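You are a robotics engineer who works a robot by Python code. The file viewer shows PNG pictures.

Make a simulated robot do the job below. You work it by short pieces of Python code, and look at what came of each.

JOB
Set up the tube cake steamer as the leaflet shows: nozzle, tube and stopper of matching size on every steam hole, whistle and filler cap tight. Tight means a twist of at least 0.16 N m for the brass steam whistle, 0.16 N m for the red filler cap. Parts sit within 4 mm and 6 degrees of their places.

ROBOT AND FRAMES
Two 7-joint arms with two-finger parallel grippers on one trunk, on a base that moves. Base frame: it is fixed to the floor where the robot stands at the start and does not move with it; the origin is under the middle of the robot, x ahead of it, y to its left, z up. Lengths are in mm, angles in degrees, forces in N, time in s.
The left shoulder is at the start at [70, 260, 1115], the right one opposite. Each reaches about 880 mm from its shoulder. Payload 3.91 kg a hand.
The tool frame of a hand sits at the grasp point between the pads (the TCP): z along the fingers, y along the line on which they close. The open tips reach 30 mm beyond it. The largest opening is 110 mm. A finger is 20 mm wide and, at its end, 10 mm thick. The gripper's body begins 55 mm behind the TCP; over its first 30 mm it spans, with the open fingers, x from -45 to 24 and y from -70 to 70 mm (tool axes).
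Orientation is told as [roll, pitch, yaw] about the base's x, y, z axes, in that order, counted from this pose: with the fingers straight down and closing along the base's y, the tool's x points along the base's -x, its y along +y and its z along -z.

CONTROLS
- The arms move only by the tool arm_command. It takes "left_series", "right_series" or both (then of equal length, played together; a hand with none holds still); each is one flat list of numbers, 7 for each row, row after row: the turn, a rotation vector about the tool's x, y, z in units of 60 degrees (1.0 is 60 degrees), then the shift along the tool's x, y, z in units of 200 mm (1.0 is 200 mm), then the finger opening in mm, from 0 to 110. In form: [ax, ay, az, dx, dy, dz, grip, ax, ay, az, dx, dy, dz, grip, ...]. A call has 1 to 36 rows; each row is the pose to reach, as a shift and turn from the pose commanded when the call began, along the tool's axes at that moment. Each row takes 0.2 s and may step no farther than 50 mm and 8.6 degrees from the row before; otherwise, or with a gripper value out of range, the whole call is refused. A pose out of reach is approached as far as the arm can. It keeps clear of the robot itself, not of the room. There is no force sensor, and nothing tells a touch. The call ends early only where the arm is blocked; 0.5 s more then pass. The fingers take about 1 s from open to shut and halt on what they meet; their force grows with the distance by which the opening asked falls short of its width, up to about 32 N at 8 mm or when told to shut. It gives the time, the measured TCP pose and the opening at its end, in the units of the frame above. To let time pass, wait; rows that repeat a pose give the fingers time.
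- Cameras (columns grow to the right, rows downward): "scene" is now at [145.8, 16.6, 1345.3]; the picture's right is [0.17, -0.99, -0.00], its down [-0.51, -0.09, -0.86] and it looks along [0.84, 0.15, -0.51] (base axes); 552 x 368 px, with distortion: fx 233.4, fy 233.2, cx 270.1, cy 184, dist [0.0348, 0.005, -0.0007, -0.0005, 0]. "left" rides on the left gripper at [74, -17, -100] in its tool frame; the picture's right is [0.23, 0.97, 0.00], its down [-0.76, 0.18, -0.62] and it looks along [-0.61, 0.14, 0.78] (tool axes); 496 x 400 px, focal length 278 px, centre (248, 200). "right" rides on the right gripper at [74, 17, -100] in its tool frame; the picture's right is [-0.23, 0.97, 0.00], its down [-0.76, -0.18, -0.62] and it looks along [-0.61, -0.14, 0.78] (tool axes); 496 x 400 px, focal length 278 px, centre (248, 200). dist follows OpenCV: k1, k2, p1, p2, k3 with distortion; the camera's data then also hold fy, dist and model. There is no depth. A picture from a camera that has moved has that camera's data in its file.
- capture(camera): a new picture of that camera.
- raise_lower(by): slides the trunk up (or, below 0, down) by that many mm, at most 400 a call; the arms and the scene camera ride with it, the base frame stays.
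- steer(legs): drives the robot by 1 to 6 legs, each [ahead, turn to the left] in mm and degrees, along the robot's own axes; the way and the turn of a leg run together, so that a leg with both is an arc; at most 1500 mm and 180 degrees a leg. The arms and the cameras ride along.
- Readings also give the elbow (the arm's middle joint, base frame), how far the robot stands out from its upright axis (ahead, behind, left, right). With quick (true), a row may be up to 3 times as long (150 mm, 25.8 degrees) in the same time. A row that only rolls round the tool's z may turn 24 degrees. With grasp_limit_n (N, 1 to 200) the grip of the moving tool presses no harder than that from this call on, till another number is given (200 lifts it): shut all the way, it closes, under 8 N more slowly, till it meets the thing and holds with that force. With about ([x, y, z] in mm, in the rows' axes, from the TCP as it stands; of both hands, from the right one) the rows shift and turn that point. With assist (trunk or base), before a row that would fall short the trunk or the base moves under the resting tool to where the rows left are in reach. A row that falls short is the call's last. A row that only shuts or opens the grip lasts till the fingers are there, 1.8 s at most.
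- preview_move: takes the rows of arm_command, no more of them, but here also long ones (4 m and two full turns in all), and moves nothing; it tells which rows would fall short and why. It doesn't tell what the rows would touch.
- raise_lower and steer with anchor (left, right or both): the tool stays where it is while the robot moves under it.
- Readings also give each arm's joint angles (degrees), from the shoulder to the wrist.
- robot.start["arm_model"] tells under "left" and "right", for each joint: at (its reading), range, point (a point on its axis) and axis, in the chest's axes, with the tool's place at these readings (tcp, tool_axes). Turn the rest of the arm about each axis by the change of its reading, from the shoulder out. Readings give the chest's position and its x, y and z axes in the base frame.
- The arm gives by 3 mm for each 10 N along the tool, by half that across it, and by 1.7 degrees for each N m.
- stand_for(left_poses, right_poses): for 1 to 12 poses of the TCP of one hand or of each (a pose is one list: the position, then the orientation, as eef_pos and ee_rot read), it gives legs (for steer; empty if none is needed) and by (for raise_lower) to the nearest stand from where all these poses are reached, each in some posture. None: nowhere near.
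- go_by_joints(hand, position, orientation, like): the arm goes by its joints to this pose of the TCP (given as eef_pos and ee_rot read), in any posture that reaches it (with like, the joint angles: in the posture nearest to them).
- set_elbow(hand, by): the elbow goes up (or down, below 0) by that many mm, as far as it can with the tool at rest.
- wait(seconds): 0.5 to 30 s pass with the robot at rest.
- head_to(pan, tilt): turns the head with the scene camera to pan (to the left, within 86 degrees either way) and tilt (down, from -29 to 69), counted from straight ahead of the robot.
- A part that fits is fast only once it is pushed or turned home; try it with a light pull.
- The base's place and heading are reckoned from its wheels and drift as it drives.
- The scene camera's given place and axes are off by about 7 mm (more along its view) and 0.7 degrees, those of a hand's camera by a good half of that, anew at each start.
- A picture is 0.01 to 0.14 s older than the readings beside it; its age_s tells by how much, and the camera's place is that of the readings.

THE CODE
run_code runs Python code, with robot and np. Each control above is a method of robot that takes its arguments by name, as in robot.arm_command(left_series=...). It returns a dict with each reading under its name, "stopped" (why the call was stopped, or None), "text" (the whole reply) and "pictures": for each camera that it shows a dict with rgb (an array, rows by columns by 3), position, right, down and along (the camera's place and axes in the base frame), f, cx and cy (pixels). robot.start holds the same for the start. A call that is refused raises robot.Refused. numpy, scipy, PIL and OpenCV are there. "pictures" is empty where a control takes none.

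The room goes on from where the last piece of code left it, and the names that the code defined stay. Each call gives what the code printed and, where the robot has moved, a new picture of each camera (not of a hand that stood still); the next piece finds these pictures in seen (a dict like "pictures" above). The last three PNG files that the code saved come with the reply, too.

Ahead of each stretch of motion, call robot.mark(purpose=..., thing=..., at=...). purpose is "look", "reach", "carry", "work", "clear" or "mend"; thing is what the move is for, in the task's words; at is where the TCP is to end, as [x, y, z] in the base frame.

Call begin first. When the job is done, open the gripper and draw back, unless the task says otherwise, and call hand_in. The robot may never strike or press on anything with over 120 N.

Request:
begin()

```text
The code runs in /workdir/runs/start0.
t: 0.0
left_eef_pos: [588.6, 277.1, 1110.6]
left_ee_rot: [0.0, 0.0, 0.1]
left_width: 110.0
left_joint angles: [133.1, 18.2, -129.7, 71.2, -83.6, 45.3, 130.9]
left_elbow: [350.2, 354.7, 1353.7]
right_eef_pos: [360.2, -530.1, 1142.6]
right_ee_rot: [0.0, -0.1, 0.0]
right_width: 109.6
right_joint angles: [-0.5, 141.2, 0.3, 105.2, -71.5, 48.7, 114.0]
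right_elbow: [103.4, -496.0, 1413.3]
trunk travel left (down, up): [-625.0, 315.0]
robot x, y, heading: [-2.3, -1.8, 0.1]
stands out: [643.0, 284.0, 439.0, 600.0]
chest position: [-0.2, -0.1, 1114.2]
chest axes: [[1.0, 0.0, -0.0001], [0.0, 1.0, 0.0001], [0.0001, -0.0001, 1.0]]
head pan, tilt: [9.9, 30.9]
at 0 s; pictures: scene, right, left
```

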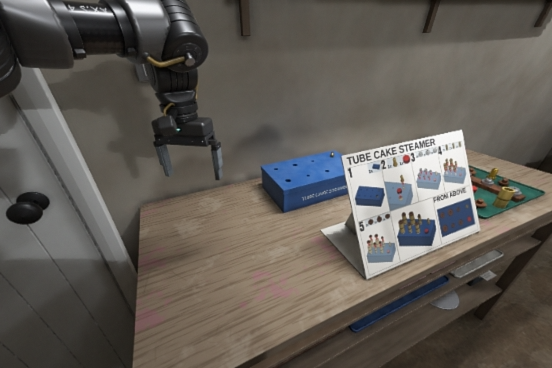

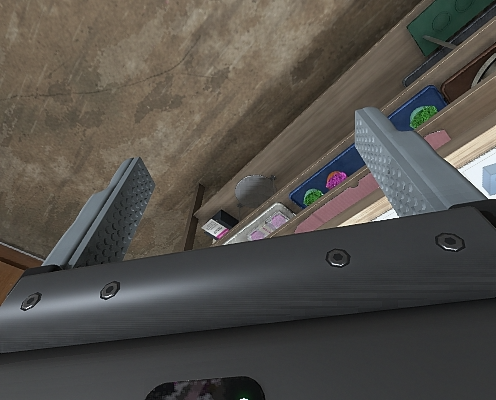

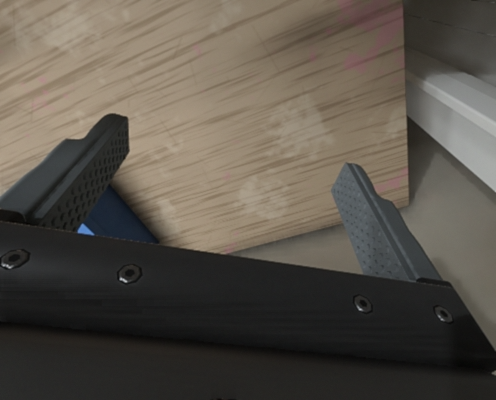

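```python
from PIL import Image
import cv2, os, json
print(os.getcwd())
S=robot.start
for k,v in S.items():
    if k!='pictures': print(k, v)
for k,v in S['pictures'].items():
    print(k,{a:b for a,b in v.items() if a!='rgb'})
def crop(pic,box,s,name):
    im=Image.fromarray(pic['rgb'] if isinstance(pic,dict) else pic).crop(box)
    im=im.resize((int(im.width*s),int(im.height*s)),Image.LANCZOS); im.save(name)
crop(S['pictures']['scene'],(330,120,500,290),6,'a.png')
crop(S['pictures']['scene'],(240,120,552,290),4,'b.png')
```

```text
/workdir/runs/start0
stopped None
text t: 0.0
left_eef_pos: [588.6, 277.1, 1110.6]
left_ee_rot: [0.0, 0.0, 0.1]
left_width: 110.0
left_joint angles: [133.1, 18.2, -129.7, 71.2, -83.6, 45.3, 130.9]
left_elbow: [350.2, 354.7, 1353.7]
right_eef_pos: [360.2, -530.1, 1142.6]
right_ee_rot: [0.0, -0.1, 0.0]
right_width: 109.6
right_joint angles: [-0.5, 141.2, 0.3, 105.2, -71.5, 48.7, 114.0]
right_elbow: [103.4, -496.0, 1413.3]
trunk travel left (down, up): [-625.0, 315.0]
robot x, y, heading: [-2.3, -1.8, 0.1]
stands out: [643.0, 284.0, 439.0, 600.0]
chest position: [-0.2, -0.1, 1114.2]
chest axes: [[1.0, 0.0, -0.0001], [0.0, 1.0, 0.0001], [0.0001, -0.0001, 1.0]]
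head pan, tilt: [9.9, 30.9]
t 0.0
left_eef_pos [588.6, 277.1, 1110.6]
left_ee_rot [0.0, 0.0, 0.1]
left_width 110.0
left_joint angles [133.1, 18.2, -129.7, 71.2, -83.6, 45.3, 130.9]
left_elbow [350.2, 354.7, 1353.7]
right_eef_pos [360.2, -530.1, 1142.6]
right_ee_rot [0.0, -0.1, 0.0]
right_width 109.6
right_joint angles [-0.5, 141.2, 0.3, 105.2, -71.5, 48.7, 114.0]
right_elbow [103.4, -496.0, 1413.3]
trunk travel left (down, up) [-625.0, 315.0]
robot x, y, heading [-2.3, -1.8, 0.1]
stands out [643.0, 284.0, 439.0, 600.0]
chest position [-0.2, -0.1, 1114.2]
chest axes [[1.0, 0.0, -0.0001], [0.0, 1.0, 0.0001], [0.0001, -0.0001, 1.0]]
head pan, tilt [9.9, 30.9]
arm_model {'left': {'at': [133.06, 18.2, -129.71, 71.17, -83.65, 45.34, 130.9], 'range': [[-66.0, 170.0], [-23.0, 147.0], [-147.0, 147.0], [2.0, 144.0], [-84.0, 84.0], [-115.0, 115.0], [-172.0, 172.0]], 'point': [[69.8, 187.9, 0.1], [69.8, 260.3, 0.1], [148.6, 295.7, 73.7], [351.4, 355.8, 236.2], [552.0, 235.1, 240.4], [588.1, 276.8, 185.9], [588.2, 276.8, 130.9]], 'axis': [[0.0, -1.0, 0.0001], [-0.6829, 0.0001, 0.7305], [-0.6939, -0.3124, -0.6487], [0.3797, 0.6068, -0.6983], [-0.4594, -0.5315, -0.7116], [-0.7561, 0.6545, -0.0008], [-0.001, 0.0001, 1.0]], 'slides': [False, False, False, False, False, False, False], 'tcp': [588.3, 276.8, -4.1], 'tool_axes': [[-1.0, -0.0004, -0.001], [-0.0004, 1.0, -0.0001], [0.001, -0.0001, -1.0]]}, 'right': {'at': [-0.52, 141.25, 0.32, 105.16, -71.47, 48.72, 114.03], 'range': [[-66.0, 170.0], [-23.0, 147.0], [-147.0, 147.0], [2.0, 144.0], [-84.0, 84.0], [-115.0, 115.0], [-172.0, 172.0]], 'point': [[69.8, -187.7, 0.1], [69.8, -260.0, 0.1], [70.6, -331.1, 88.6], [103.5, -496.7, 295.1], [335.4, -476.5, 269.8], [359.1, -529.7, 218.6], [359.1, -529.6, 163.6]], 'axis': [[0.0, -1.0, 0.0001],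 [-1.0, 0.0, 0.0089], [0.0069, -0.6259, 0.7799], [0.0, 0.7799, 0.6259], [0.2683, -0.603, 0.7513], [0.9134, 0.407, 0.0005], [0.0003, 0.0005, -1.0]], 'slides': [False, False, False, False, False, False, False], 'tcp': [359.1, -529.6, 28.6], 'tool_axes': [[-1.0, 0.0001, -0.0003], [0.0001, 1.0, 0.0005], [0.0003, 0.0005, -1.0]]}}
scene {'position': array([ 145.8,   16.6, 1345.3]), 'right': array([ 1.722e-01, -9.851e-01, -1.000e-04]), 'down': array([-0.5065, -0.0884, -0.8577]), 'along': array([ 0.8449,  0.1477, -0.5141]), 'f': 233.4, 'cx': 270.1, 'cy': 184.0, 'fy': 233.2, 'dist': array([ 0.0348,  0.005 , -0.0007, -0.0005,  0.    ]), 'model': 'radial', 'age_s': 0.092}
right {'position': array([ 286. , -512.2, 1243.7]), 'right': array([2.271e-01, 9.739e-01, 9.000e-04]), 'down': array([ 0.7614, -0.1781,  0.6233]), 'along': array([ 0.6072, -0.1408, -0.782 ]), 'f': 278.5, 'cx': 248.0, 'cy': 200.0, 'age_s': 0.081}
left {'position': array([ 516.4,  260.2, 1211.6]), 'right': array([-0.2278,  0.9737,  0.001 ]), 'down': array([0.7606, 0.1773, 0.6245]), 'along': array([ 0.608 ,  0.1431, -0.781 ]), 'f': 278.5, 'cx': 248.0, 'cy': 200.0, 'age_s': 0.1}
at 0 s; pictures: a.png, b.png
```

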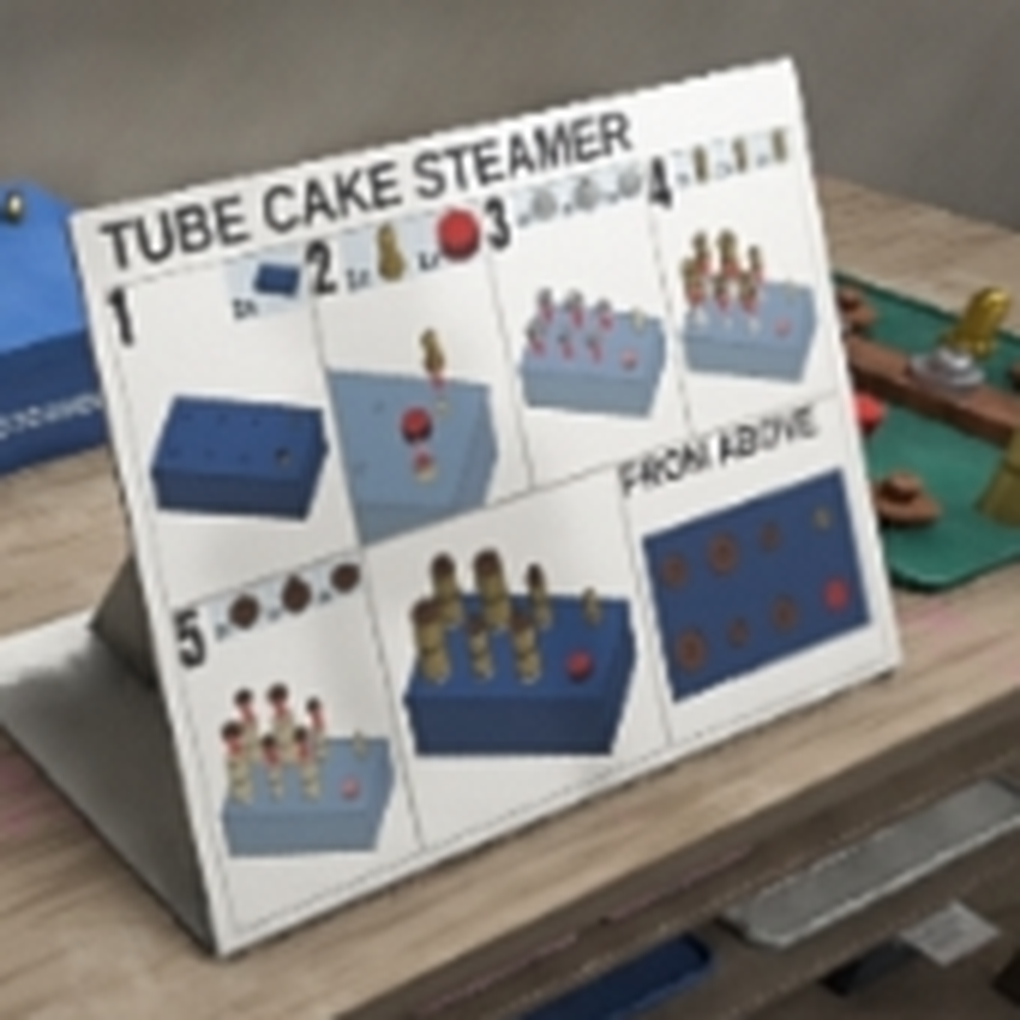

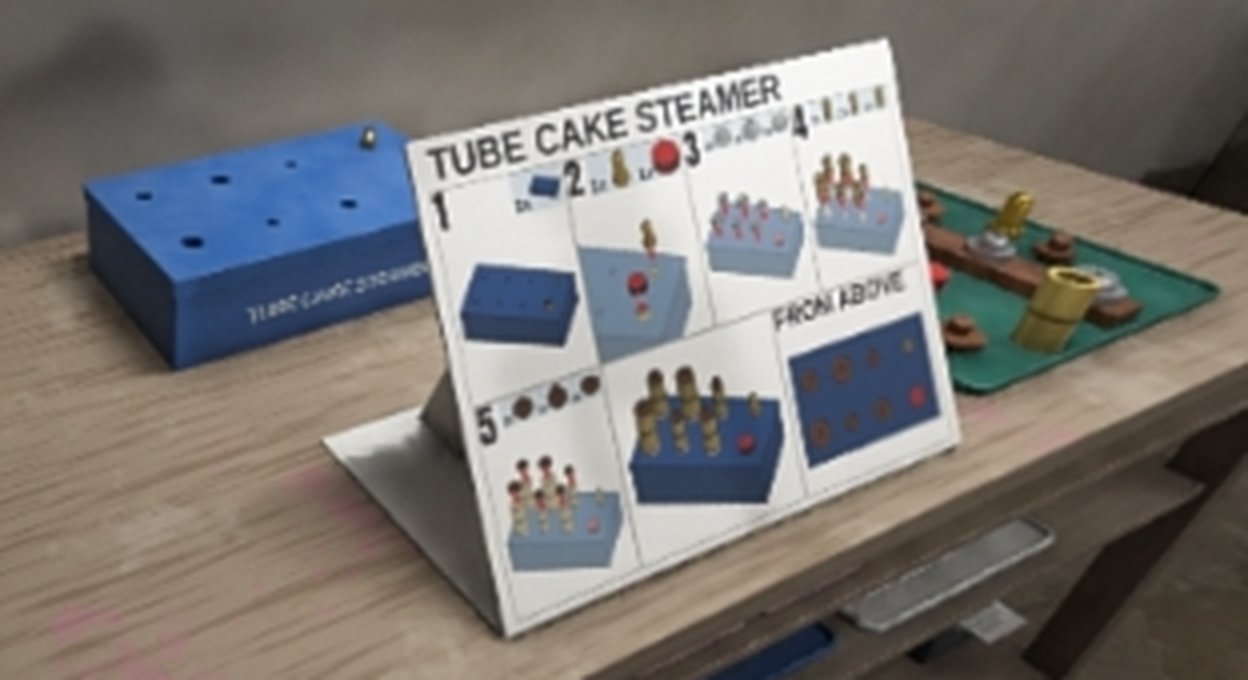

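```python
from scipy.spatial.transform import Rotation as Rot
def ray(p,u,v):
    if 'dist' in p:
        K=np.array([[p['f'],0,p['cx']],[0,p.get('fy',p['f']),p['cy']],[0,0,1]])
        x,y=cv2.undistortPoints(np.array([[[u,v]]],float),K,np.array(p['dist']))[0,0]
    else:
        x=(u-p['cx'])/p['f']; y=(v-p['cy'])/p['f']
    d=np.array(p['right'])*x+np.array(p['down'])*y+np.array(p['along'])
    return np.array(p['position'],float), d/np.linalg.norm(d)
def onz(p,u,v,z):
    o,d=ray(p,u,v); return o+d*(z-o[2])/d[2]
def tri(obs):
    A=np.zeros((3,3));b=np.zeros(3);R=[]
    for p,u,v in obs:
        o,d=ray(p,u,v);M=np.eye(3)-np.outer(d,d);A+=M;b+=M@o;R.append((o,M))
    X=np.linalg.solve(A,b)
    return X,[round(float(np.linalg.norm(M@(X-o))),1) for o,M in R]
def proj(p,X):
    X=np.atleast_2d(np.array(X,float))-np.array(p['position'])
    x=X@np.array(p['right']);y=X@np.array(p['down']);z=X@np.array(p['along'])
    x=x/z;y=y/z
    if 'dist' in p:
        k1,k2,p1,p2,k3=p['dist'];r2=x*x+y*y;c=1+k1*r2+k2*r2*r2+k3*r2**3
        x,y=x*c+2*p1*x*y+p2*(r2+2*x*x), y*c+p1*(r2+2*y*y)+2*p2*x*y
    return np.stack([p['f']*x+p['cx'],p.get('fy',p['f'])*y+p['cy']],1).squeeze()
np.set_printoptions(precision=1,suppress=True,linewidth=160)
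P0=S['pictures']
print(tri([(P0['scene'],141,206),(P0['left'],409,205)]))
robot.mark(purpose='look',thing='tray of parts',at=S['right_eef_pos'])
r=robot.head_to(pan=-30,tilt=35)
print(r['text'])
```

```text
(array([762.8, 613.8, 824.7]), [2.4, 2.4])
t: 1.5
left_eef_pos: [588.7, 277.1, 1110.6]
left_ee_rot: [0.0, 0.0, 0.1]
left_width: 110.0
left_joint angles: [133.1, 18.2, -129.7, 71.2, -83.6, 45.3, 130.9]
left_elbow: [350.2, 354.7, 1353.7]
right_eef_pos: [360.2, -530.1, 1142.5]
right_ee_rot: [0.0, -0.1, 0.0]
right_width: 109.6
right_joint angles: [-0.5, 141.2, 0.3, 105.2, -71.5, 48.7, 114.0]
right_elbow: [103.4, -496.0, 1413.3]
trunk travel left (down, up): [-625.0, 315.0]
robot x, y, heading: [-2.3, -1.8, 0.1]
stands out: [643.0, 284.0, 439.0, 600.0]
chest position: [-0.2, -0.1, 1114.2]
chest axes: [[1.0, 0.0, -0.0002], [0.0, 1.0, 0.0001], [0.0002, -0.0001, 1.0]]
head pan, tilt: [-30.0, 34.9]
at 1 s; pictures: scene
```

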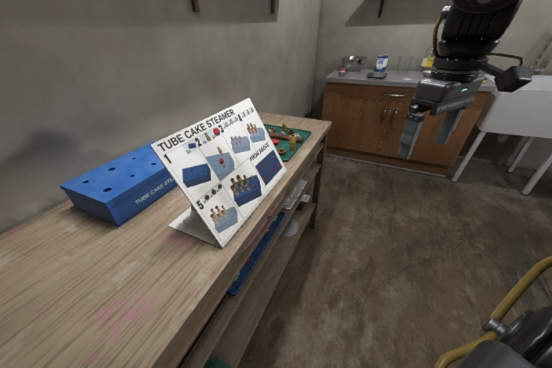

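```python
P1=seen['scene']
z=825
for n,(u,v) in dict(backleft=(141,206),leftedge=(132,365),front1=(256,366),front2=(551,212),leaf_bl=(366,279),leaf_br=(479,231),leaf_back=(321,230),box_fl=(284,212),box_bl=(262,186),mat_fl=(483,217),mat_fr=(544,192),mat_br=(470,166),table_br=(465,150)).items():
    print(n,onz(P0['scene'],u,v,z))
for n,(u,v) in dict(fr=(331,122),front=(150,366),leaf_bl=(222,247),leaf_br=(286,168),box_fl=(118,225),mat_fl=(287,161),mat_fr=(311,132)).items():
    print(n,onz(P1,u,v,z))
crop(P1,(40,80,340,260),4,'a.png')
```

```text
backleft [761.7 610.2 825. ]
leftedge [310.3 306.1 825. ]
front1 [344.8  78.  825. ]
front2 [ 981.  -822.9  825. ]
leaf_bl [ 575.8 -157.9  825. ]
leaf_br [ 828.2 -537.1  825. ]
leaf_back [742.1 -47.4 825. ]
box_fl [815.6  82.7 825. ]
box_bl [978.5 197.3 825. ]
mat_fl [ 908.9 -589.8  825. ]
mat_fr [1123.7 -900.1  825. ]
mat_br [1332.5 -755.9  825. ]
table_br [1546.4 -834.5  825. ]
fr [ 1159.9 -1072.4   825. ]
front [383.6  55.4 825. ]
leaf_bl [ 572.2 -147.6  825. ]
leaf_br [ 838.9 -532.9  825. ]
box_fl [811.1  92.9 825. ]
mat_fl [ 887.5 -570.   825. ]
mat_fr [1097.2 -869.   825. ]
at 1 s; pictures: a.png
```

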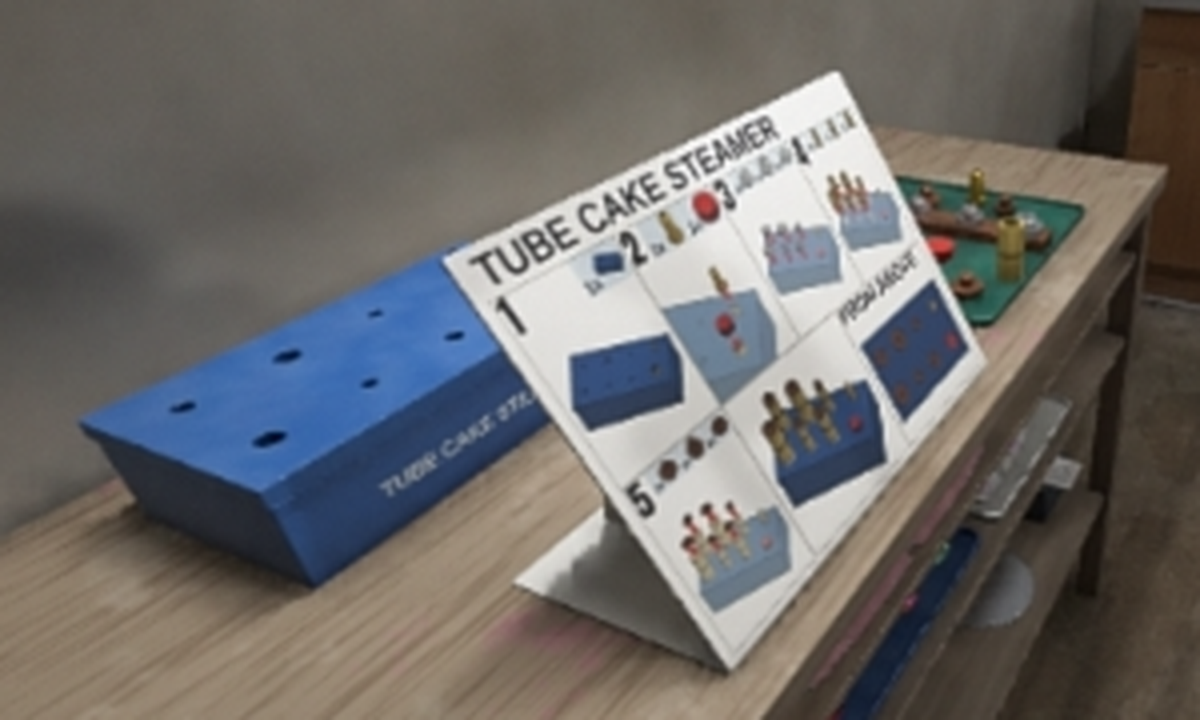

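```python
th=np.radians(35.2);ea=np.array([np.cos(th),np.sin(th),0]);eb=np.array([-np.sin(th),np.cos(th),0]);ez=np.array([0,0,1.])
def T(X): X=np.array(X);return np.array([X@ea,X@eb,X[...,2]]).T
def W(a,b,z): return a*ea+b*eb+z*ez
def onplane(p,u,v,n,c):
    o,d=ray(p,u,v); return o+d*(c-o@n)/(d@n)
print(T(onplane(P0['scene'],342,155,eb,-460)),T(onplane(P1,150.5,144.5,eb,-455)))
print(T(onplane(P0['scene'],462,129.5,eb,-916)),T(onplane(P1,249.5,97.5,eb,-916)))
print(T(onplane(P0['scene'],284,193,eb,-402)),T(onplane(P0['scene'],261,166.5,eb,-402)))
for uv in [(276,169),(295,165),(312.5,161),(288,180.5),(308,175.5),(327,171),(332,156),(335,150)]:
    print(T(onz(P0['scene'],*uv,905)))
print(T(onz(P0['scene'],284,212,825)))
for k in ['left','right']:
    Ls=[list(W(a,b,z))+[0,0,35] for a,b,z in [(870,-450,930),(760,-450,930),(870,-740,930),(760,-740,930)]]
    print(robot.stand_for(**{k+'_poses':Ls}))
```

```text
[ 536.2 -460.  1108.5] [ 545.2 -455.  1099.2]
[ 527.9 -916.  1108.8] [ 537.7 -916.  1097.7]
[ 718.3 -402.   904.7] [ 917.6 -402.   916.3]
[ 891.1 -457.4  905. ]
[ 889.7 -546.8  905. ]
[ 890.9 -636.1  905. ]
[ 787.3 -456.1  905. ]
[ 788.1 -545.6  905. ]
[ 787.1 -635.5  905. ]
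[ 897.2 -746.5  905. ]
[ 947.8 -803.9  905. ]
[ 714.2 -402.5  825. ]
{'stopped': None, 'text': 'legs: [[0.0, -50.2], [585.8, 0.0], [0.0, 20.2]]\nby: 0.0', 'legs': [[0.0, -50.2], [585.8, 0.0], [0.0, 20.2]], 'by': 0.0, 'pictures': {}}
{'stopped': None, 'text': 'legs: [[0.0, -50.2], [585.8, 0.0], [0.0, 140.2]]\nby: 0.0', 'legs': [[0.0, -50.2], [585.8, 0.0], [0.0, 140.2]], 'by': 0.0, 'pictures': {}}
at 1 s; pictures: scene
```

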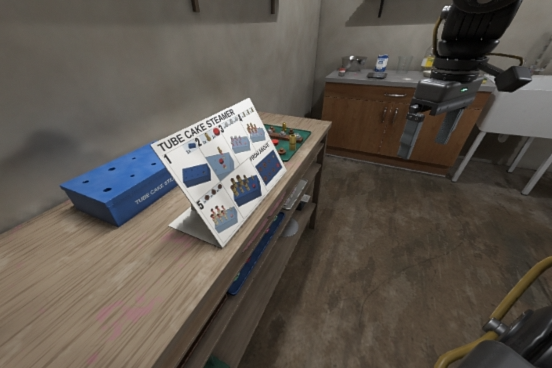

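```python
def stand(res):
    if res.get('legs') is None: return res['text']
    x,y,h=-2.3,-1.8,0.1
    for d,t in res['legs']:
        x+=d*np.cos(np.radians(h));y+=d*np.sin(np.radians(h));h+=t
    return T([x,y,0])[:2],round(h-35.2,1),res['by']
for name,pts in dict(all=[(885,-456,930),(780,-456,930),(885,-740,930),(630,-1340,860),(430,-1340,860),(430,-1000,860)],
   far=[(950,-456,930)],far2=[(980,-556,930)],far3=[(1000,-556,930)],st=[(885,-456,930),(885,-740,930),(600,-1150,860)]).items():
  for k in ['left','right']:
    try:
        print(name,k,stand(robot.stand_for(**{k+'_poses':[list(W(*p))+[0,0,35] for p in pts]})))
    except Exception as e: print(name,k,e)
```

```text
all left legs: None
by: None
all right legs: None
by: None
far left legs: None
by: None
far right legs: None
by: None
far2 left legs: None
by: None
far2 right legs: None
by: None
far3 left legs: None
by: None
far3 right legs: None
by: None
st left (array([  45.1, -584. ]), -95.1, 0.0)
st right (array([  45.1, -584. ]), 54.9, 0.0)
at 1 s; pictures: scene
```

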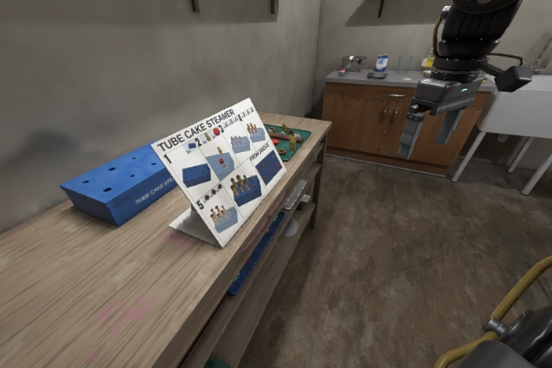

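```python
from scipy.optimize import least_squares
AM=S['arm_model']
def rotm(ax,ang):
    ax=ax/np.linalg.norm(ax);K=np.array([[0,-ax[2],ax[1]],[ax[2],0,-ax[0]],[-ax[1],ax[0],0]])
    return np.eye(3)+np.sin(ang)*K+(1-np.cos(ang))*K@K
def fk(h,q,full=False):
    m=AM[h];R=np.eye(3);t=np.zeros(3);pts=[];axs=[]
    for i in range(7):
        p=np.array(m['point'][i]);ax=np.array(m['axis'][i])
        pts.append(R@p+t);axs.append(R@ax)
        Ri=rotm(ax,np.radians(q[i]-m['at'][i]))
        t=R@(p-Ri@p)+t;R=R@Ri
    P=R@np.array(m['tcp'])+t;Rt=R@np.array(m['tool_axes']).T
    return (P,Rt,np.array(pts),np.array(axs)) if full else (P,Rt)
def ik(h,P,R,q0,it=60,margin=3):
    lo=np.array(AM[h]['range'])[:,0]+margin;hi=np.array(AM[h]['range'])[:,1]-margin
    q=np.clip(np.array(q0,float),lo,hi)
    for k in range(it):
        p,r,pts,axs=fk(h,q,True)
        e=np.r_[P-p,300*Rot.from_matrix(R@r.T).as_rotvec()]
        if np.linalg.norm(e)<0.2: break
        J=np.r_[np.cross(axs,p-pts).T,300*axs.T]
        free=np.ones(7,bool)
        for _ in range(3):
            Jf=J*free
            dq=np.degrees(Jf.T@np.linalg.solve(Jf@Jf.T+100*np.eye(6),e))
            bad=((q<=lo+1e-6)&(dq<0))|((q>=hi-1e-6)&(dq>0))
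            if not bad.any():break
            free&=~bad
        s=np.abs(dq).max()
        if s>15:dq*=15/s
        q=np.clip(q+dq,lo,hi)
    p,r=fk(h,q);e=np.r_[P-p,300*Rot.from_matrix(R@r.T).as_rotvec()]
    return q,np.linalg.norm(e)
R0=np.diag([-1.,1,-1])
def Rrpy(rpy): return Rot.from_euler('xyz',rpy,degrees=True).as_matrix()@R0
def rpy(R): return Rot.from_matrix(R@R0).as_euler('xyz',degrees=True)
def Rz(d): return rotm(np.array([0,0,1.]),np.radians(d))
rng=np.random.default_rng(0)
def reach(h,st,tgt,yawT,tilt,n=6):
    # st: a,b,heading (table frame), chest z ; tgt in table frame
    P=Rz(-st[2])@(np.array(tgt,float)-np.array([st[0],st[1],st[3]]))
    R=Rrpy([0,-tilt,yawT-st[2]])
    rg=np.array(AM[h]['range']);best=(None,1e9)
    for i in range(n):
        q0=AM['left']['at'] if i==0 else rng.uniform(rg[:,0],rg[:,1])
        q,e=ik(h,P,R,q0)
        if e<best[1]:best=(q,e)
        if e<0.5:break
    return best
print(Rrpy([0,-20,0]))
for st in [(35,-830,-60,1200),(35,-830,-60,1280),(35,-800,-75,1250)]:
    print(st)
    for tgt in [(885,-456,930),(885,-740,930),(780,-636,930),(630,-1340,850),(430,-1340,850),(430,-1000,850),(600,-1000,850)]:
        out=[]
        sh=np.array([st[0],st[1],0])+Rz(st[2])@np.array([70,260,0])
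        yaw=np.degrees(np.arctan2(tgt[1]-sh[1],tgt[0]-sh[0]))
        for tilt in [0,15,25]:
            q,e=reach('left',st,tgt,yaw,tilt);out.append(f"{e:.0f} {np.round(q).astype(int)}")
        print(tgt,round(np.hypot(tgt[1]-sh[1],tgt[0]-sh[0])),round(yaw),out)
```

```text
[[-0.9  0.   0.3]
 [ 0.   1.   0. ]
 [-0.3  0.  -0.9]]
(35, -830, -60, 1200)
(885, -456, 930) 664 27 ['0 [-24  97 -49  29 -37  63 149]', '0 [ 96 103 -95  39 -76  -7 112]', '0 [111 113 -97  58 -73 -26 116]']
(885, -740, 930) 590 2 ['0 [ 123   77 -144   54  -76   18  128]', '0 [ 143   91 -144   74  -78  -11  134]', '0 [ 135   98 -131   85  -76  -25  137]']
(780, -636, 930) 501 14 ['0 [ 70 106 -80  88 -81   6 147]', '0 [ 87 112 -91 102 -80 -13 154]', '0 [ 94 115 -96 110 -79 -26 157]']
(630, -1340, 850) 669 -60 ['34 [  91   -5  144   36   47   42 -139]', '0 [  91   11 -132   44  -47   19  136]', '0 [  93   18 -128   59  -41    1  140]']
(430, -1340, 850) 595 -77 ['0 [  94   -4 -130   53  -58   27  136]', '0 [  95    6 -124   74  -50    2  145]', '0 [  95   10 -123   83  -45  -13  147]']
(430, -1000, 850) 275 -61 ['11 [  85   38 -107  140  -81  -18 -169]', '25 [102 -20 144 141  53 -40 161]', '31 [  -9    0   -1  141    0 -108    0]']
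(600, -1000, 850) 388 -38 ['0 [ 103   56 -130  114  -61   -5  166]', '2 [ 71  64 -85 123 -81 -28 169]', '9 [ 61  65 -77 128 -81 -42 169]']
(35, -830, -60, 1280)
(885, -456, 930) 664 27 ['0 [  60   87 -143   26  -14   61  168]', '0 [ 116  102 -131   37  -63    2  117]', '0 [ 114  113 -119   56  -58  -17  119]']
(885, -740, 930) 590 2 ['0 [ 106   75 -144   55  -59   24  136]', '0 [ 119   87 -144   74  -57   -4  140]', '0 [ 124   94 -143   83  -54  -19  140]']
(780, -636, 930) 501 14 ['0 [ 106  105 -117   82  -78   -3  142]', '0 [ 119  115 -120   96  -80  -25  146]', '0 [ 123  120 -121  103  -77  -37  146]']
(630, -1340, 850) 669 -60 ['21 [ 61   0   0  20   0 -81   0]', '0 [  80    5 -136   27  -41   24  134]', '0 [  83   14 -130   48  -35    2  137]']
(430, -1340, 850) 595 -77 ['0 [  84   -8 -135   40  -53   27  133]', '0 [  86    3 -127   65  -45    0  141]', '0 [  85    8 -126   75  -38  -15  141]']
(430, -1000, 850) 275 -61 ['9 [ 64  43 -95 125 -81 -28 169]', '16 [ 55  46 -90 132 -81 -49 169]', '0 [  34   46 -105  137   81  -88   19]']
(600, -1000, 850) 388 -38 ['0 [  91   53 -131  106  -51  -10  162]', '0 [  84   57 -123  115  -51  -32  163]', '0 [  74   61 -113  119  -51  -48  160]']
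(35, -800, -75, 1250)
(885, -456, 930) 675 31 ['0 [-34  65 127  22   5 -91  -4]', '0 [  98  117 -109   30  -67    3  111]', '0 [ 100  128 -103   54  -60  -15  119]']
(885, -740, 930) 584 6 ['0 [  88   99 -105   53  -77   10  126]', '0 [ 108  111 -109   74  -76  -16  132]', '0 [ 111  117 -110   84  -70  -28  134]']
(780, -636, 930) 503 19 ['0 [  86  124 -102   85  -75    3  145]', '0 [  89  130 -103  100  -69  -15  152]', '0 [ 102  135 -103  106  -76  -32  151]']
(630, -1340, 850) 630 -59 ['0 [ 53  11   7  39  23 -93 -20]', '0 [  89   32 -131   57  -43    9  141]', '0 [  90   37 -130   68  -36   -6  144]']
(430, -1340, 850) 554 -77 ['0 [  91   16 -129   65  -54   16  142]', '0 [  92   23 -127   82  -46   -6  148]', '0 [  91   27 -127   89  -41  -21  148]']
(430, -1000, 850) 236 -58 ['8 [ 81 -20 119 139  75 -30 169]', '9 [ -16   -5   16  141    0 -110    0]', '19 [-22  -7  16 141   0 -93   0]']
(600, -1000, 850) 357 -34 ['0 [  82   78 -112  115  -63  -14  166]', '0 [ 24  76 -46 124 -76 -37 169]', '0 [   3   -8   51  129  -15 -100    2]']
at 1 s; pictures: none, as the robot has not moved
```

```python
robot.mark(purpose='look',thing='floor beside the table',at=S['right_eef_pos'])
r=robot.head_to(pan=-78,tilt=42)
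```

```text
at 3 s; pictures: scene
```

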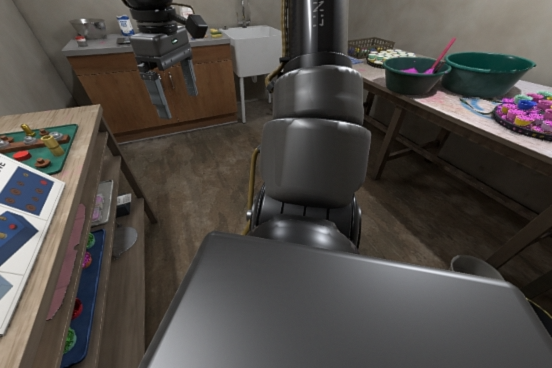

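```python
P2=seen['scene']
for z in (750,825,900):
    print(z,[T(onz(P2,u,v,z))[:2] for u,v in [(362,80),(440,113),(550,158)]])
print('leg foot',T(onz(P2,375,180,0)),'bucket',T(onz(P2,475,262,300)))
print('own table',[T(onz(P2,u,v,825))[:2] for u,v in [(102,104),(60,240),(25,366)]],'leg',T(onz(P2,156,224,0)))
crop(P2,(0,100,160,260),6,'a.png')
```

```text
750 [array([-1291.6, -1463.6]), array([-1319. ,  -865.3]), array([-1332. ,  -402.3])]
825 [array([-1123.1, -1288. ]), array([-1146.9,  -767.4]), array([-1158.2,  -364.5])]
900 [array([ -954.5, -1112.3]), array([-974.9, -669.5]), array([-984.4, -326.7])]
leg foot [-1427.6 -1157.4     0. ] bucket [-1112.3  -277.2   300. ]
own table [array([  321. , -1506.2]), array([ 344.7, -638.7]), array([ 338.9, -368.3])] leg [  332.5 -1396.2     0. ]
at 3 s; pictures: a.png
```

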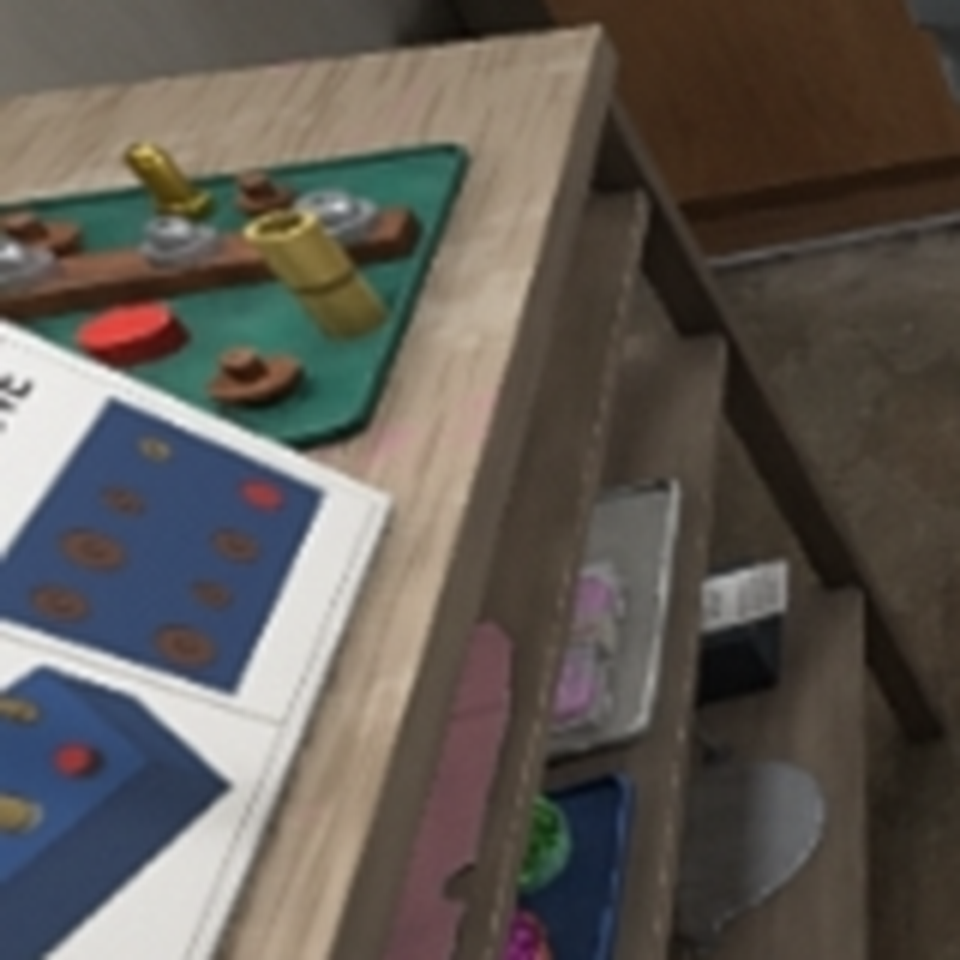

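```python
robot.mark(purpose='reach',thing='stand between the tray of parts and the steamer',at=[1190,-790,1240])
r=robot.raise_lower(by=130);print(r['stopped'])
r=robot.steer(legs=[[0,-53.3],[830,0],[0,20]]);print(r['text'])
r=robot.head_to(pan=55,tilt=42)
```

```text
None
t: 13.9
left_eef_pos: [1134.4, -782.2, 1239.7]
left_ee_rot: [-0.1, 0.0, -34.8]
left_width: 110.0
left_joint angles: [133.0, 18.2, -129.5, 71.1, -83.9, 45.2, 130.7]
left_elbow: [986.0, -580.7, 1481.9]
right_eef_pos: [485.5, -1313.9, 1273.6]
right_ee_rot: [0.1, 0.0, -34.8]
right_width: 109.6
right_joint angles: [-0.5, 141.4, 0.1, 105.1, -71.4, 48.9, 113.9]
right_elbow: [295.0, -1141.6, 1541.2]
trunk travel left (down, up): [-755.0, 185.0]
robot x, y, heading: [493.2, -671.7, -34.9]
stands out: [642.0, 284.0, 439.0, 601.0]
chest position: [492.6, -674.0, 1244.7]
chest axes: [[0.8212, -0.5707, 0.0], [0.5707, 0.8212, 0.0007], [-0.0004, -0.0005, 1.0]]
head pan, tilt: [-78.1, 42.0]
at 16 s; pictures: scene, right, left
```

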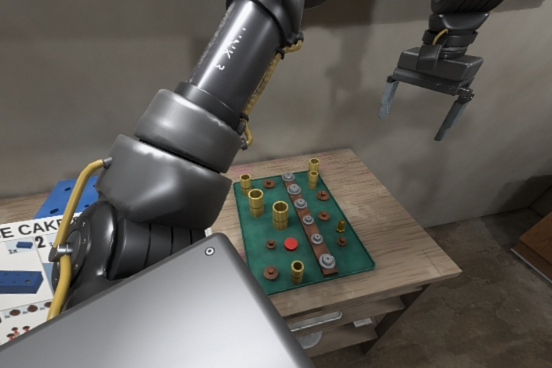

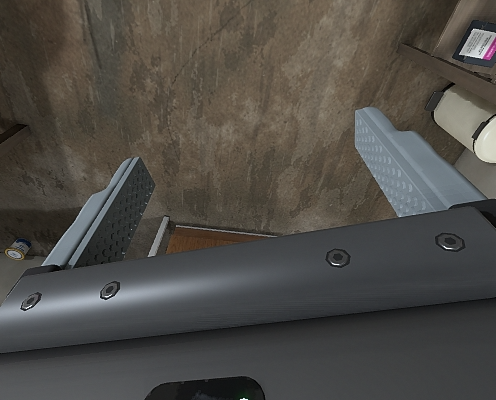

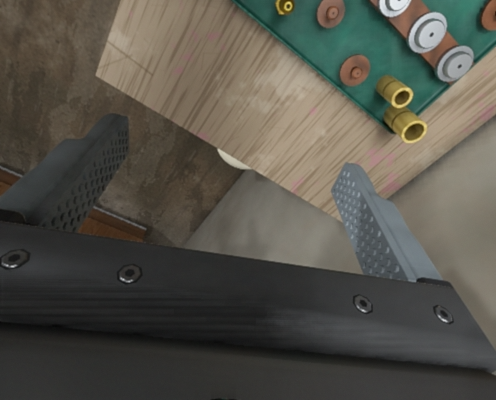

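```python
P3=seen['scene'];L3=seen['left']
crop(P3,(225,145,385,305),6,'a.png')
crop(L3,(230,0,496,160),4,'b.png')
print(T([493.2,-671.7,0]))
for s,l in [((462,272),(96,74)),((350,148),(360,232)),((314,160),(413,131)),((313.5,172),(402,98)),((288,176),(455,66))]:
    X,e=tri([(P3,*s),(L3,*l)]);print(T(X),e)
for uv in [(300,313),(462,272),(350,148),(375,268),(270,294),(234,183),(308,169)]: print(uv,T(onz(P3,*uv,825)))
```

```text
[  15.8 -833.2    0. ]
[  294.2 -1470.4   861.2] [4.1, 4.1]
[  900.4 -1480.4   875.1] [11.5, 11.5]
[  749.8 -1243.5   945.8] [3.4, 3.4]
[  699.6 -1220.8   934.6] [1.9, 1.9]
[  755.2 -1145.9   888.4] [0.8, 0.8]
(300, 313) [  314.1 -1034.4   825. ]
(462, 272) [  303.2 -1509.6   825. ]
(350, 148) [  950.4 -1529.5   825. ]
(375, 268) [  371.6 -1284.2   825. ]
(270, 294) [ 377.6 -974.   825. ]
(234, 183) [ 841.9 -946.6  825. ]
(308, 169) [  849.8 -1271.5   825. ]
at 16 s; pictures: a.png, b.png
```

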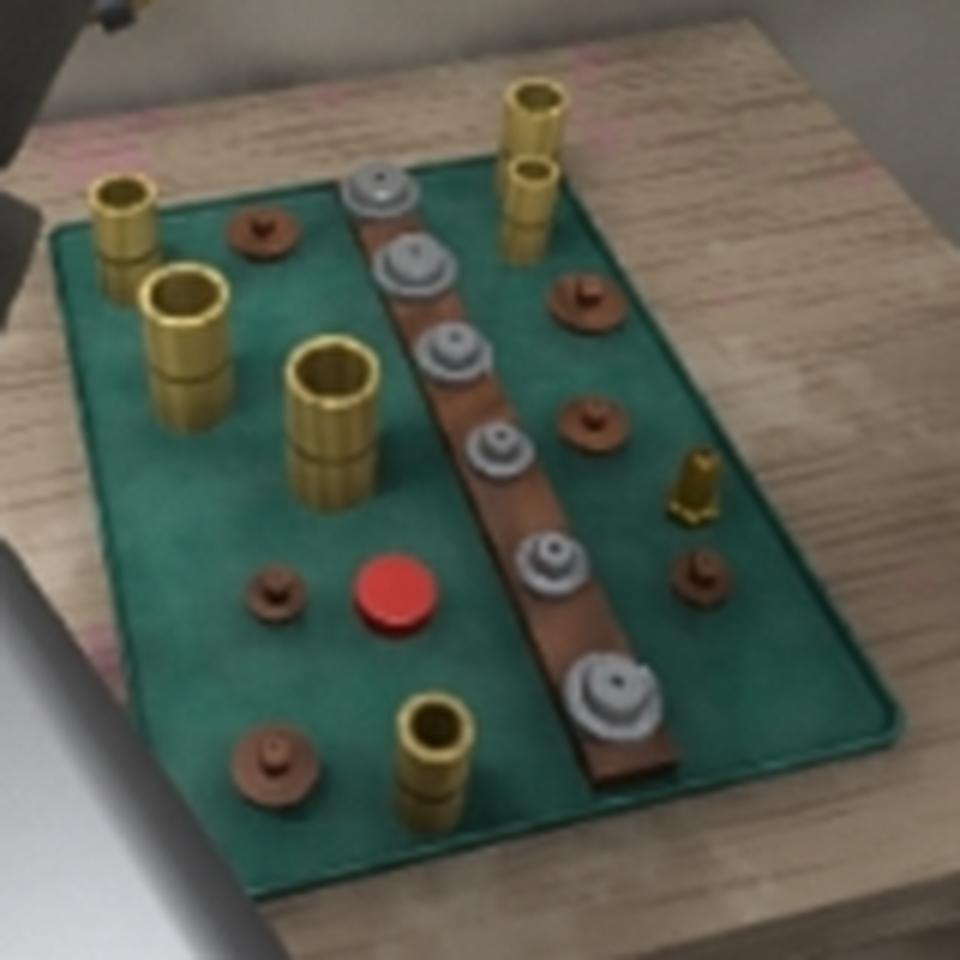

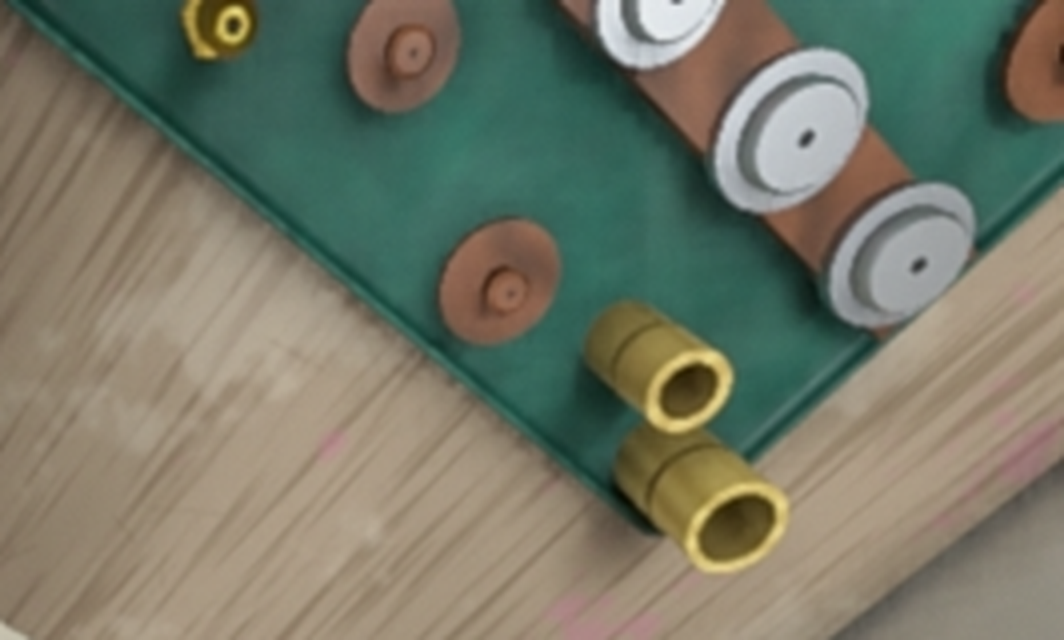

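```python
def s3(x,y): return (225+x/6-0.5,145+y/6-0.5)
def l3(x,y): return (230+x/4-0.5,y/4-0.5)
for n,s,l in [('whistle',(705,453),(233,24)),('stM',(596,410),(413,52)),('stL',(589,286),(510,293)),('tubeS',(533,170),(690,389)),('tubeM',(537,97),(738,523)),('nozM',(379,177),(919,265)),('nozL',(415,250),(807,139)),('nozM2',(456,336),(676,0)),('matcorner',(540,150),(652,533))]:
    X,e=tri([(P3,*s3(*s)),(L3,*l3(*l))]);print(n,T(X),e)
```

```text
whistle [  493.5 -1225.4   913.9] [0.2, 0.2]
stM [  552.4 -1198.3   888.9] [0.6, 0.6]
stL [  636.8 -1233.3   892.2] [0.6, 0.6]
tubeS [  699.3 -1219.9   931.9] [1.3, 1.3]
tubeM [  749.7 -1242.6   944.3] [2.0, 2.0]
nozM [  753.3 -1143.9   899.4] [1.5, 1.5]
nozL [  681.5 -1142.3   901.8] [1.4, 1.4]
nozM2 [  611.8 -1141.6   899.9] [0.8, 0.8]
matcorner [  778.4 -1268.2   873.9] [4.1, 4.1]
at 16 s; pictures: none, as the robot has not moved
```

```python
print('wall',[T(onz(L3,u,v,0)) for u,v in [(246,170),(186,244)]])
for z in (860,870): print('table back',z,[T(onz(L3,u,v,z)) for u,v in [(495,118),(400,193),(96,74),(340,216)]])
print('leaf br',tri([(P0['scene'],479.3,230.6),(P2,64.6,182.6)]),T(tri([(P0['scene'],479.3,230.6),(P2,64.6,182.6)])[0]))
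print('table fr',T(tri([(P1,331,121.5),(P2,100,103.5),(P3,462,272),(L3,96,74)])[0]))
crop(P3,(0,160,140,350),5,'a.png')
z=865
for n,(u,v) in dict(leaf_bl=(366,279),leaf_br=(479,231),leaf_back=(321,230),box_fl=(284,212),box_bl=(262,186),backleft=(141,206)).items():
    print(n,T(onz(P0['scene'],u,v,z)))
print('tops',T(onplane(P0['scene'],342,155,eb,-430)),T(onplane(P0['scene'],462,129.5,eb,-851)))
print(T(onplane(P0['scene'],284,193,eb,-377)))
for uv in [(276,169),(295,165),(312.5,161),(288,180.5),(308,175.5),(327,171),(332,156),(335,150)]:
    print(T(onz(P0['scene'],*uv,941)))
parts=dict(whistle=((705,453),914),cap=((396,590),886),stS1=((702,560),887),stM1=((596,410),889),stL1=((589,286),892),stS2=((276,583),887),stL2=((273,747),892),stM2=((263,220),889),
 tS1=((533,170),932),tM1=((537,97),944),tM2=((124,190),944),tL1=((184,293),956),tL2=((333,372),956),tS2=((435,725),932),
 nM1=((379,177),900),nL1=((415,250),902),nM2=((456,336),900),nS1=((501,437),898),nS2=((553,549),898),nL2=((617,682),902))
PT={k:T(onz(P3,*s3(*v[0]),v[1])) for k,v in parts.items()}
for k,v in PT.items(): print(k,v)
```

```text
wall [array([  894. , -1949.8,     0. ]), array([  873.3, -2697.1,     0. ])]
table back 860 [array([  915. , -1152.2,   860. ]), array([  912.6, -1355.2,   860. ]), array([  296.7, -1467.2,   860. ]), array([  851.6, -1474.8,   860. ])]
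table back 870 [array([  905.1, -1153.8,   870. ]), array([  902.7, -1352.6,   870. ]), array([  299.6, -1462.3,   870. ]), array([  843. , -1469.8,   870. ])]
leaf br (array([ 731.3, -458.8,  891.5]), [7.5, 7.5]) [ 333.2 -796.4  891.5]
table fr [  306.1 -1470.6   852.7]
leaf_bl [ 360.2 -430.9  865. ]
leaf_br [ 348.9 -851.3  865. ]
leaf_back [ 544.4 -436.1  865. ]
box_fl [ 669.1 -377.   865. ]
box_bl [ 853.  -377.3  865. ]
backleft [909.2  49.5 865. ]
tops [ 504.8 -430.  1126.8] [ 497.2 -851.  1126.9]
[ 673.8 -377.   937.9]
[ 828.7 -425.8  941. ]
[ 827.4 -507.9  941. ]
[ 828.6 -589.9  941. ]
[ 733.5 -424.6  941. ]
[ 734.2 -506.7  941. ]
[ 733.2 -589.3  941. ]
[ 834.4 -691.2  941. ]
[ 880.8 -743.9  941. ]
whistle [  493.2 -1225.5   914. ]
cap [  474.8 -1060.5   886. ]
stS1 [  452.5 -1208.3   887. ]
stM1 [  551.7 -1198.5   889. ]
stL1 [  637.6 -1233.2   892. ]
stS2 [  492.6 -1006.2   887. ]
stL2 [ 410.4 -982.8  892. ]
stM2 [  746.1 -1066.1   889. ]
tS1 [  700.7 -1219.5   932. ]
tM1 [  752.8 -1242.5   944. ]
tM2 [ 730.9 -980.7  944. ]
tL1 [ 627.7 -993.7  956. ]
tL2 [  555.6 -1051.6   956. ]
tS2 [  382.  -1042.8   932. ]
nM1 [  754.6 -1143.3   900. ]
nL1 [  682.8 -1141.8   902. ]
nM2 [  612.6 -1141.2   900. ]
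nS1 [  540.5 -1139.    898. ]
nS2 [  469.8 -1137.    898. ]
nL2 [  395.8 -1134.2   902. ]
at 16 s; pictures: a.png
```

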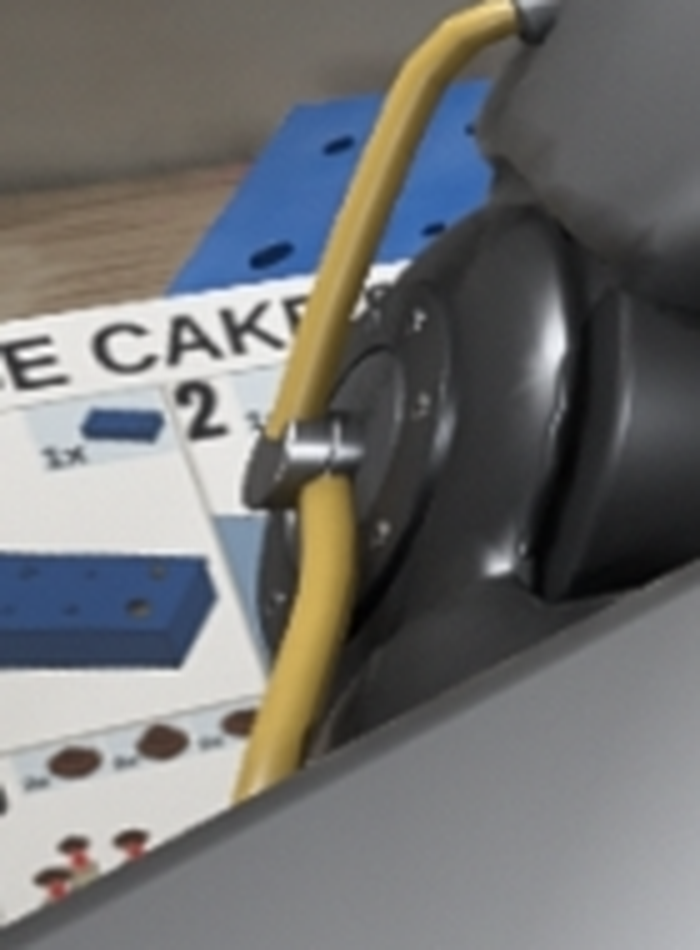

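```python
for s0,s in [((276,169),(67.3,188.5)),((288,180.5),(53.7,210.5)),((308,175.5),(86.3,205.5)),((261,166.5),(59,180))]:
    X,e=tri([(P0['scene'],*s0),(P3,*s)]);print(T(X),e)
TH=35.2;RT=Rz(TH)
def meas(r): return RT.T@np.array(r['left_eef_pos']), RT.T@Rrpy(r['left_ee_rot'])
def Ry(yaw,tilt=0): return Rrpy([0,-tilt,yaw])
class C: pass
C.r=r;C.P,C.R=meas(r);C.g=110.;C.log=[]
for rr,pp in [(S,P0['left']),(r,L3)]:
    Rm=Rrpy(rr['left_ee_rot']);print(Rm.T@(pp['position']-np.array(rr['left_eef_pos'])), np.round(Rm.T@np.array([pp['right'],pp['down'],pp['along']]).T,4).T.tolist())
def yawof(R): return rpy(R)[2]
def plan(wps,v=44.,w=7.6,rad=40.,vend=None,start=None):
    """wps: list of (P,R,grip). Rounded corners, eased speed. Returns poses per row."""
    P,R,g=start or (C.P,C.R,C.g)
    Ps=[np.array(P,float)];Rs=[R];gs=[g]
    for p,r_,g_ in wps:
        Ps.append(np.array(p,float));Rs.append(Rs[-1] if r_ is None else r_);gs.append(gs[-1] if g_ is None else g_)
    rv=[np.zeros(3)]
    for i in range(1,len(Rs)): rv.append(rv[-1]+np.degrees(Rot.from_matrix(Rs[i]@Rs[i-1].T).as_rotvec()))
    n=len(Ps);L=[max(np.linalg.norm(Ps[i+1]-Ps[i]),np.linalg.norm(rv[i+1]-rv[i])*v/w,1e-3) for i in range(n-1)]
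    X=np.c_[np.array(Ps),np.arange(n),gs]
    pts=[X[0]]
    for i in range(1,n-1):
        d=min(rad,L[i-1]*.5,L[i]*.5);A=X[i]+(X[i-1]-X[i])*d/L[i-1];B=X[i]+(X[i+1]-X[i])*d/L[i]
        pts+=list(np.linspace(pts[-1],A,20)[1:])
        pts+=[(1-t)**2*A+2*t*(1-t)*X[i]+t*t*B for t in np.linspace(0,1,15)[1:]]
    pts+=list(np.linspace(pts[-1],X[-1],20)[1:]);pts=np.array(pts)
    def Rat(s):
        i=min(int(s),n-2);f=s-i
        return Rot.from_rotvec(Rot.from_matrix(Rs[i+1]@Rs[i].T).as_rotvec()*f).as_matrix()@Rs[i]
    rr=np.array([np.interp(pts[:,3],np.arange(n),np.array(rv)[:,k]) for k in range(3)]).T
    ds=np.maximum(np.linalg.norm(np.diff(pts[:,:3],axis=0),axis=1),np.linalg.norm(np.diff(rr,axis=0),axis=1)*v/w)+1e-6
    s=np.r_[0,np.cumsum(ds)];tot=s[-1]
    ss=np.linspace(0,tot,400);acc=16.
    vel=np.minimum(v,np.minimum(np.sqrt(2*acc*ss+9),np.sqrt(2*(vend or acc)*(tot-ss)+4)))
    tt=np.r_[0,np.cumsum(np.diff(ss)/(0.5*(vel[1:]+vel[:-1])))]
    N=max(1,int(np.ceil(tt[-1])));out=[]
    for t in np.linspace(0,tt[-1],N+1)[1:]:
        sv=np.interp(t,tt,ss);x=np.array([np.interp(sv,s,pts[:,k]) for k in range(5)])
        out.append((x[:3],Rat(x[3]),x[4]))
    return out
def rows(poses,P=None,R=None):
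    P=C.P if P is None else P;R=C.R if R is None else R;o=[]
    for p,r_,g in poses:
        o+=list(np.degrees(Rot.from_matrix(R.T@r_).as_rotvec())/60)+list(R.T@(p-P)/200)+[float(np.clip(g,0,110))]
    return [float(x) for x in o]
def report(r,tag=''):
    p,R=meas(r);e=np.degrees(Rot.from_matrix(R@C.R.T).as_rotvec())
    print(tag,'t',r['t'],'P',p,'rpy',rpy(R),'err',p-C.P,np.round(e,2).tolist(),'w',r['left_width'],'q',np.round(r['left_joint angles']).astype(int),'elb',T(r['left_elbow']).round(),'chest',r['chest position'][2],r['stopped'] or '')
def run(poses,tag='',quiet=False,**kw):
    for i in range(0,len(poses),36):
        ch=poses[i:i+36]
        r=robot.arm_command(left_series=rows(ch),**kw)
        C.r=r;C.P,C.R,C.g=ch[-1][0].copy(),ch[-1][1].copy(),ch[-1][2]
        C.log.append((tag,C.P.copy(),C.R.copy(),*meas(r),r['left_width']))
        if r['stopped']:
            report(r,tag);print(r['text']);C.P,C.R=meas(r);raise RuntimeError('stopped')
    if not quiet: report(r,tag)
    return r
def go(wps,tag='',kw={},**k): return run(plan(wps,**k),tag,**kw)
def prev(wps,**k):
    ps=plan(wps,**k);st=max(1,int(np.ceil(len(ps)/35)));ps=ps[::-1][::st][::-1]
    print(len(ps),robot.preview_move(left_series=rows(ps))['text'])
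def mark(purpose,thing,P): robot.mark(purpose=purpose,thing=thing,at=[round(float(x),1) for x in RT@np.array(P,float)])
report(r)
prev([((493,-1225,1000),Ry(-50),50),((493,-1225,915),None,None),((493,-1225,1060),None,None),((730,-950,1060),Ry(-25),None),((830,-691,1030),Ry(0),None),((830,-691,990),Ry(0),None),((828,-426,1050),Ry(0),None),((828,-426,975),Ry(0),None)])
```

```text
[ 826.6 -426.   938.4] [3.3, 3.3]
[ 730.1 -424.   939.4] [3.2, 3.2]
[ 728.2 -504.5  940.3] [3.9, 3.9]
[ 879.5 -386.3  935.9] [1.0, 1.0]
[  72.2  -16.8 -101. ] [[0.2261, 0.9741, -0.001], [-0.7609, 0.176, -0.6245], [-0.6082, 0.142, 0.781]]
[  73.2  -16.3 -101.5] [[0.2273, 0.9738, -0.0042], [-0.7612, 0.175, -0.6244], [-0.6073, 0.1451, 0.7811]]
 t 16.4 P [  476.4 -1293.3  1240.1] rpy [ -0.2   0.  -70. ] err [0. 0. 0.] [0.0, 0.0, 0.0] w 110.0 q [ 133   18 -130   71  -84   45  131] elb [  471. -1043.  1482.] chest 1244.7 
35 left hand would fall short: row 18, 19, 20, 21, 22, 23, 24, 25, 26, 27, 28, 29, 30, 31, 32, 33, 34, 35 (row 18: joint 3, 5 at its end (1 is at the shoulder); short by 34.0 mm and 2.0 degrees; another posture of the arm reaches the last pose; with assist the robot looks for a place from which the rows are in reach)
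at 16 s; pictures: scene
```

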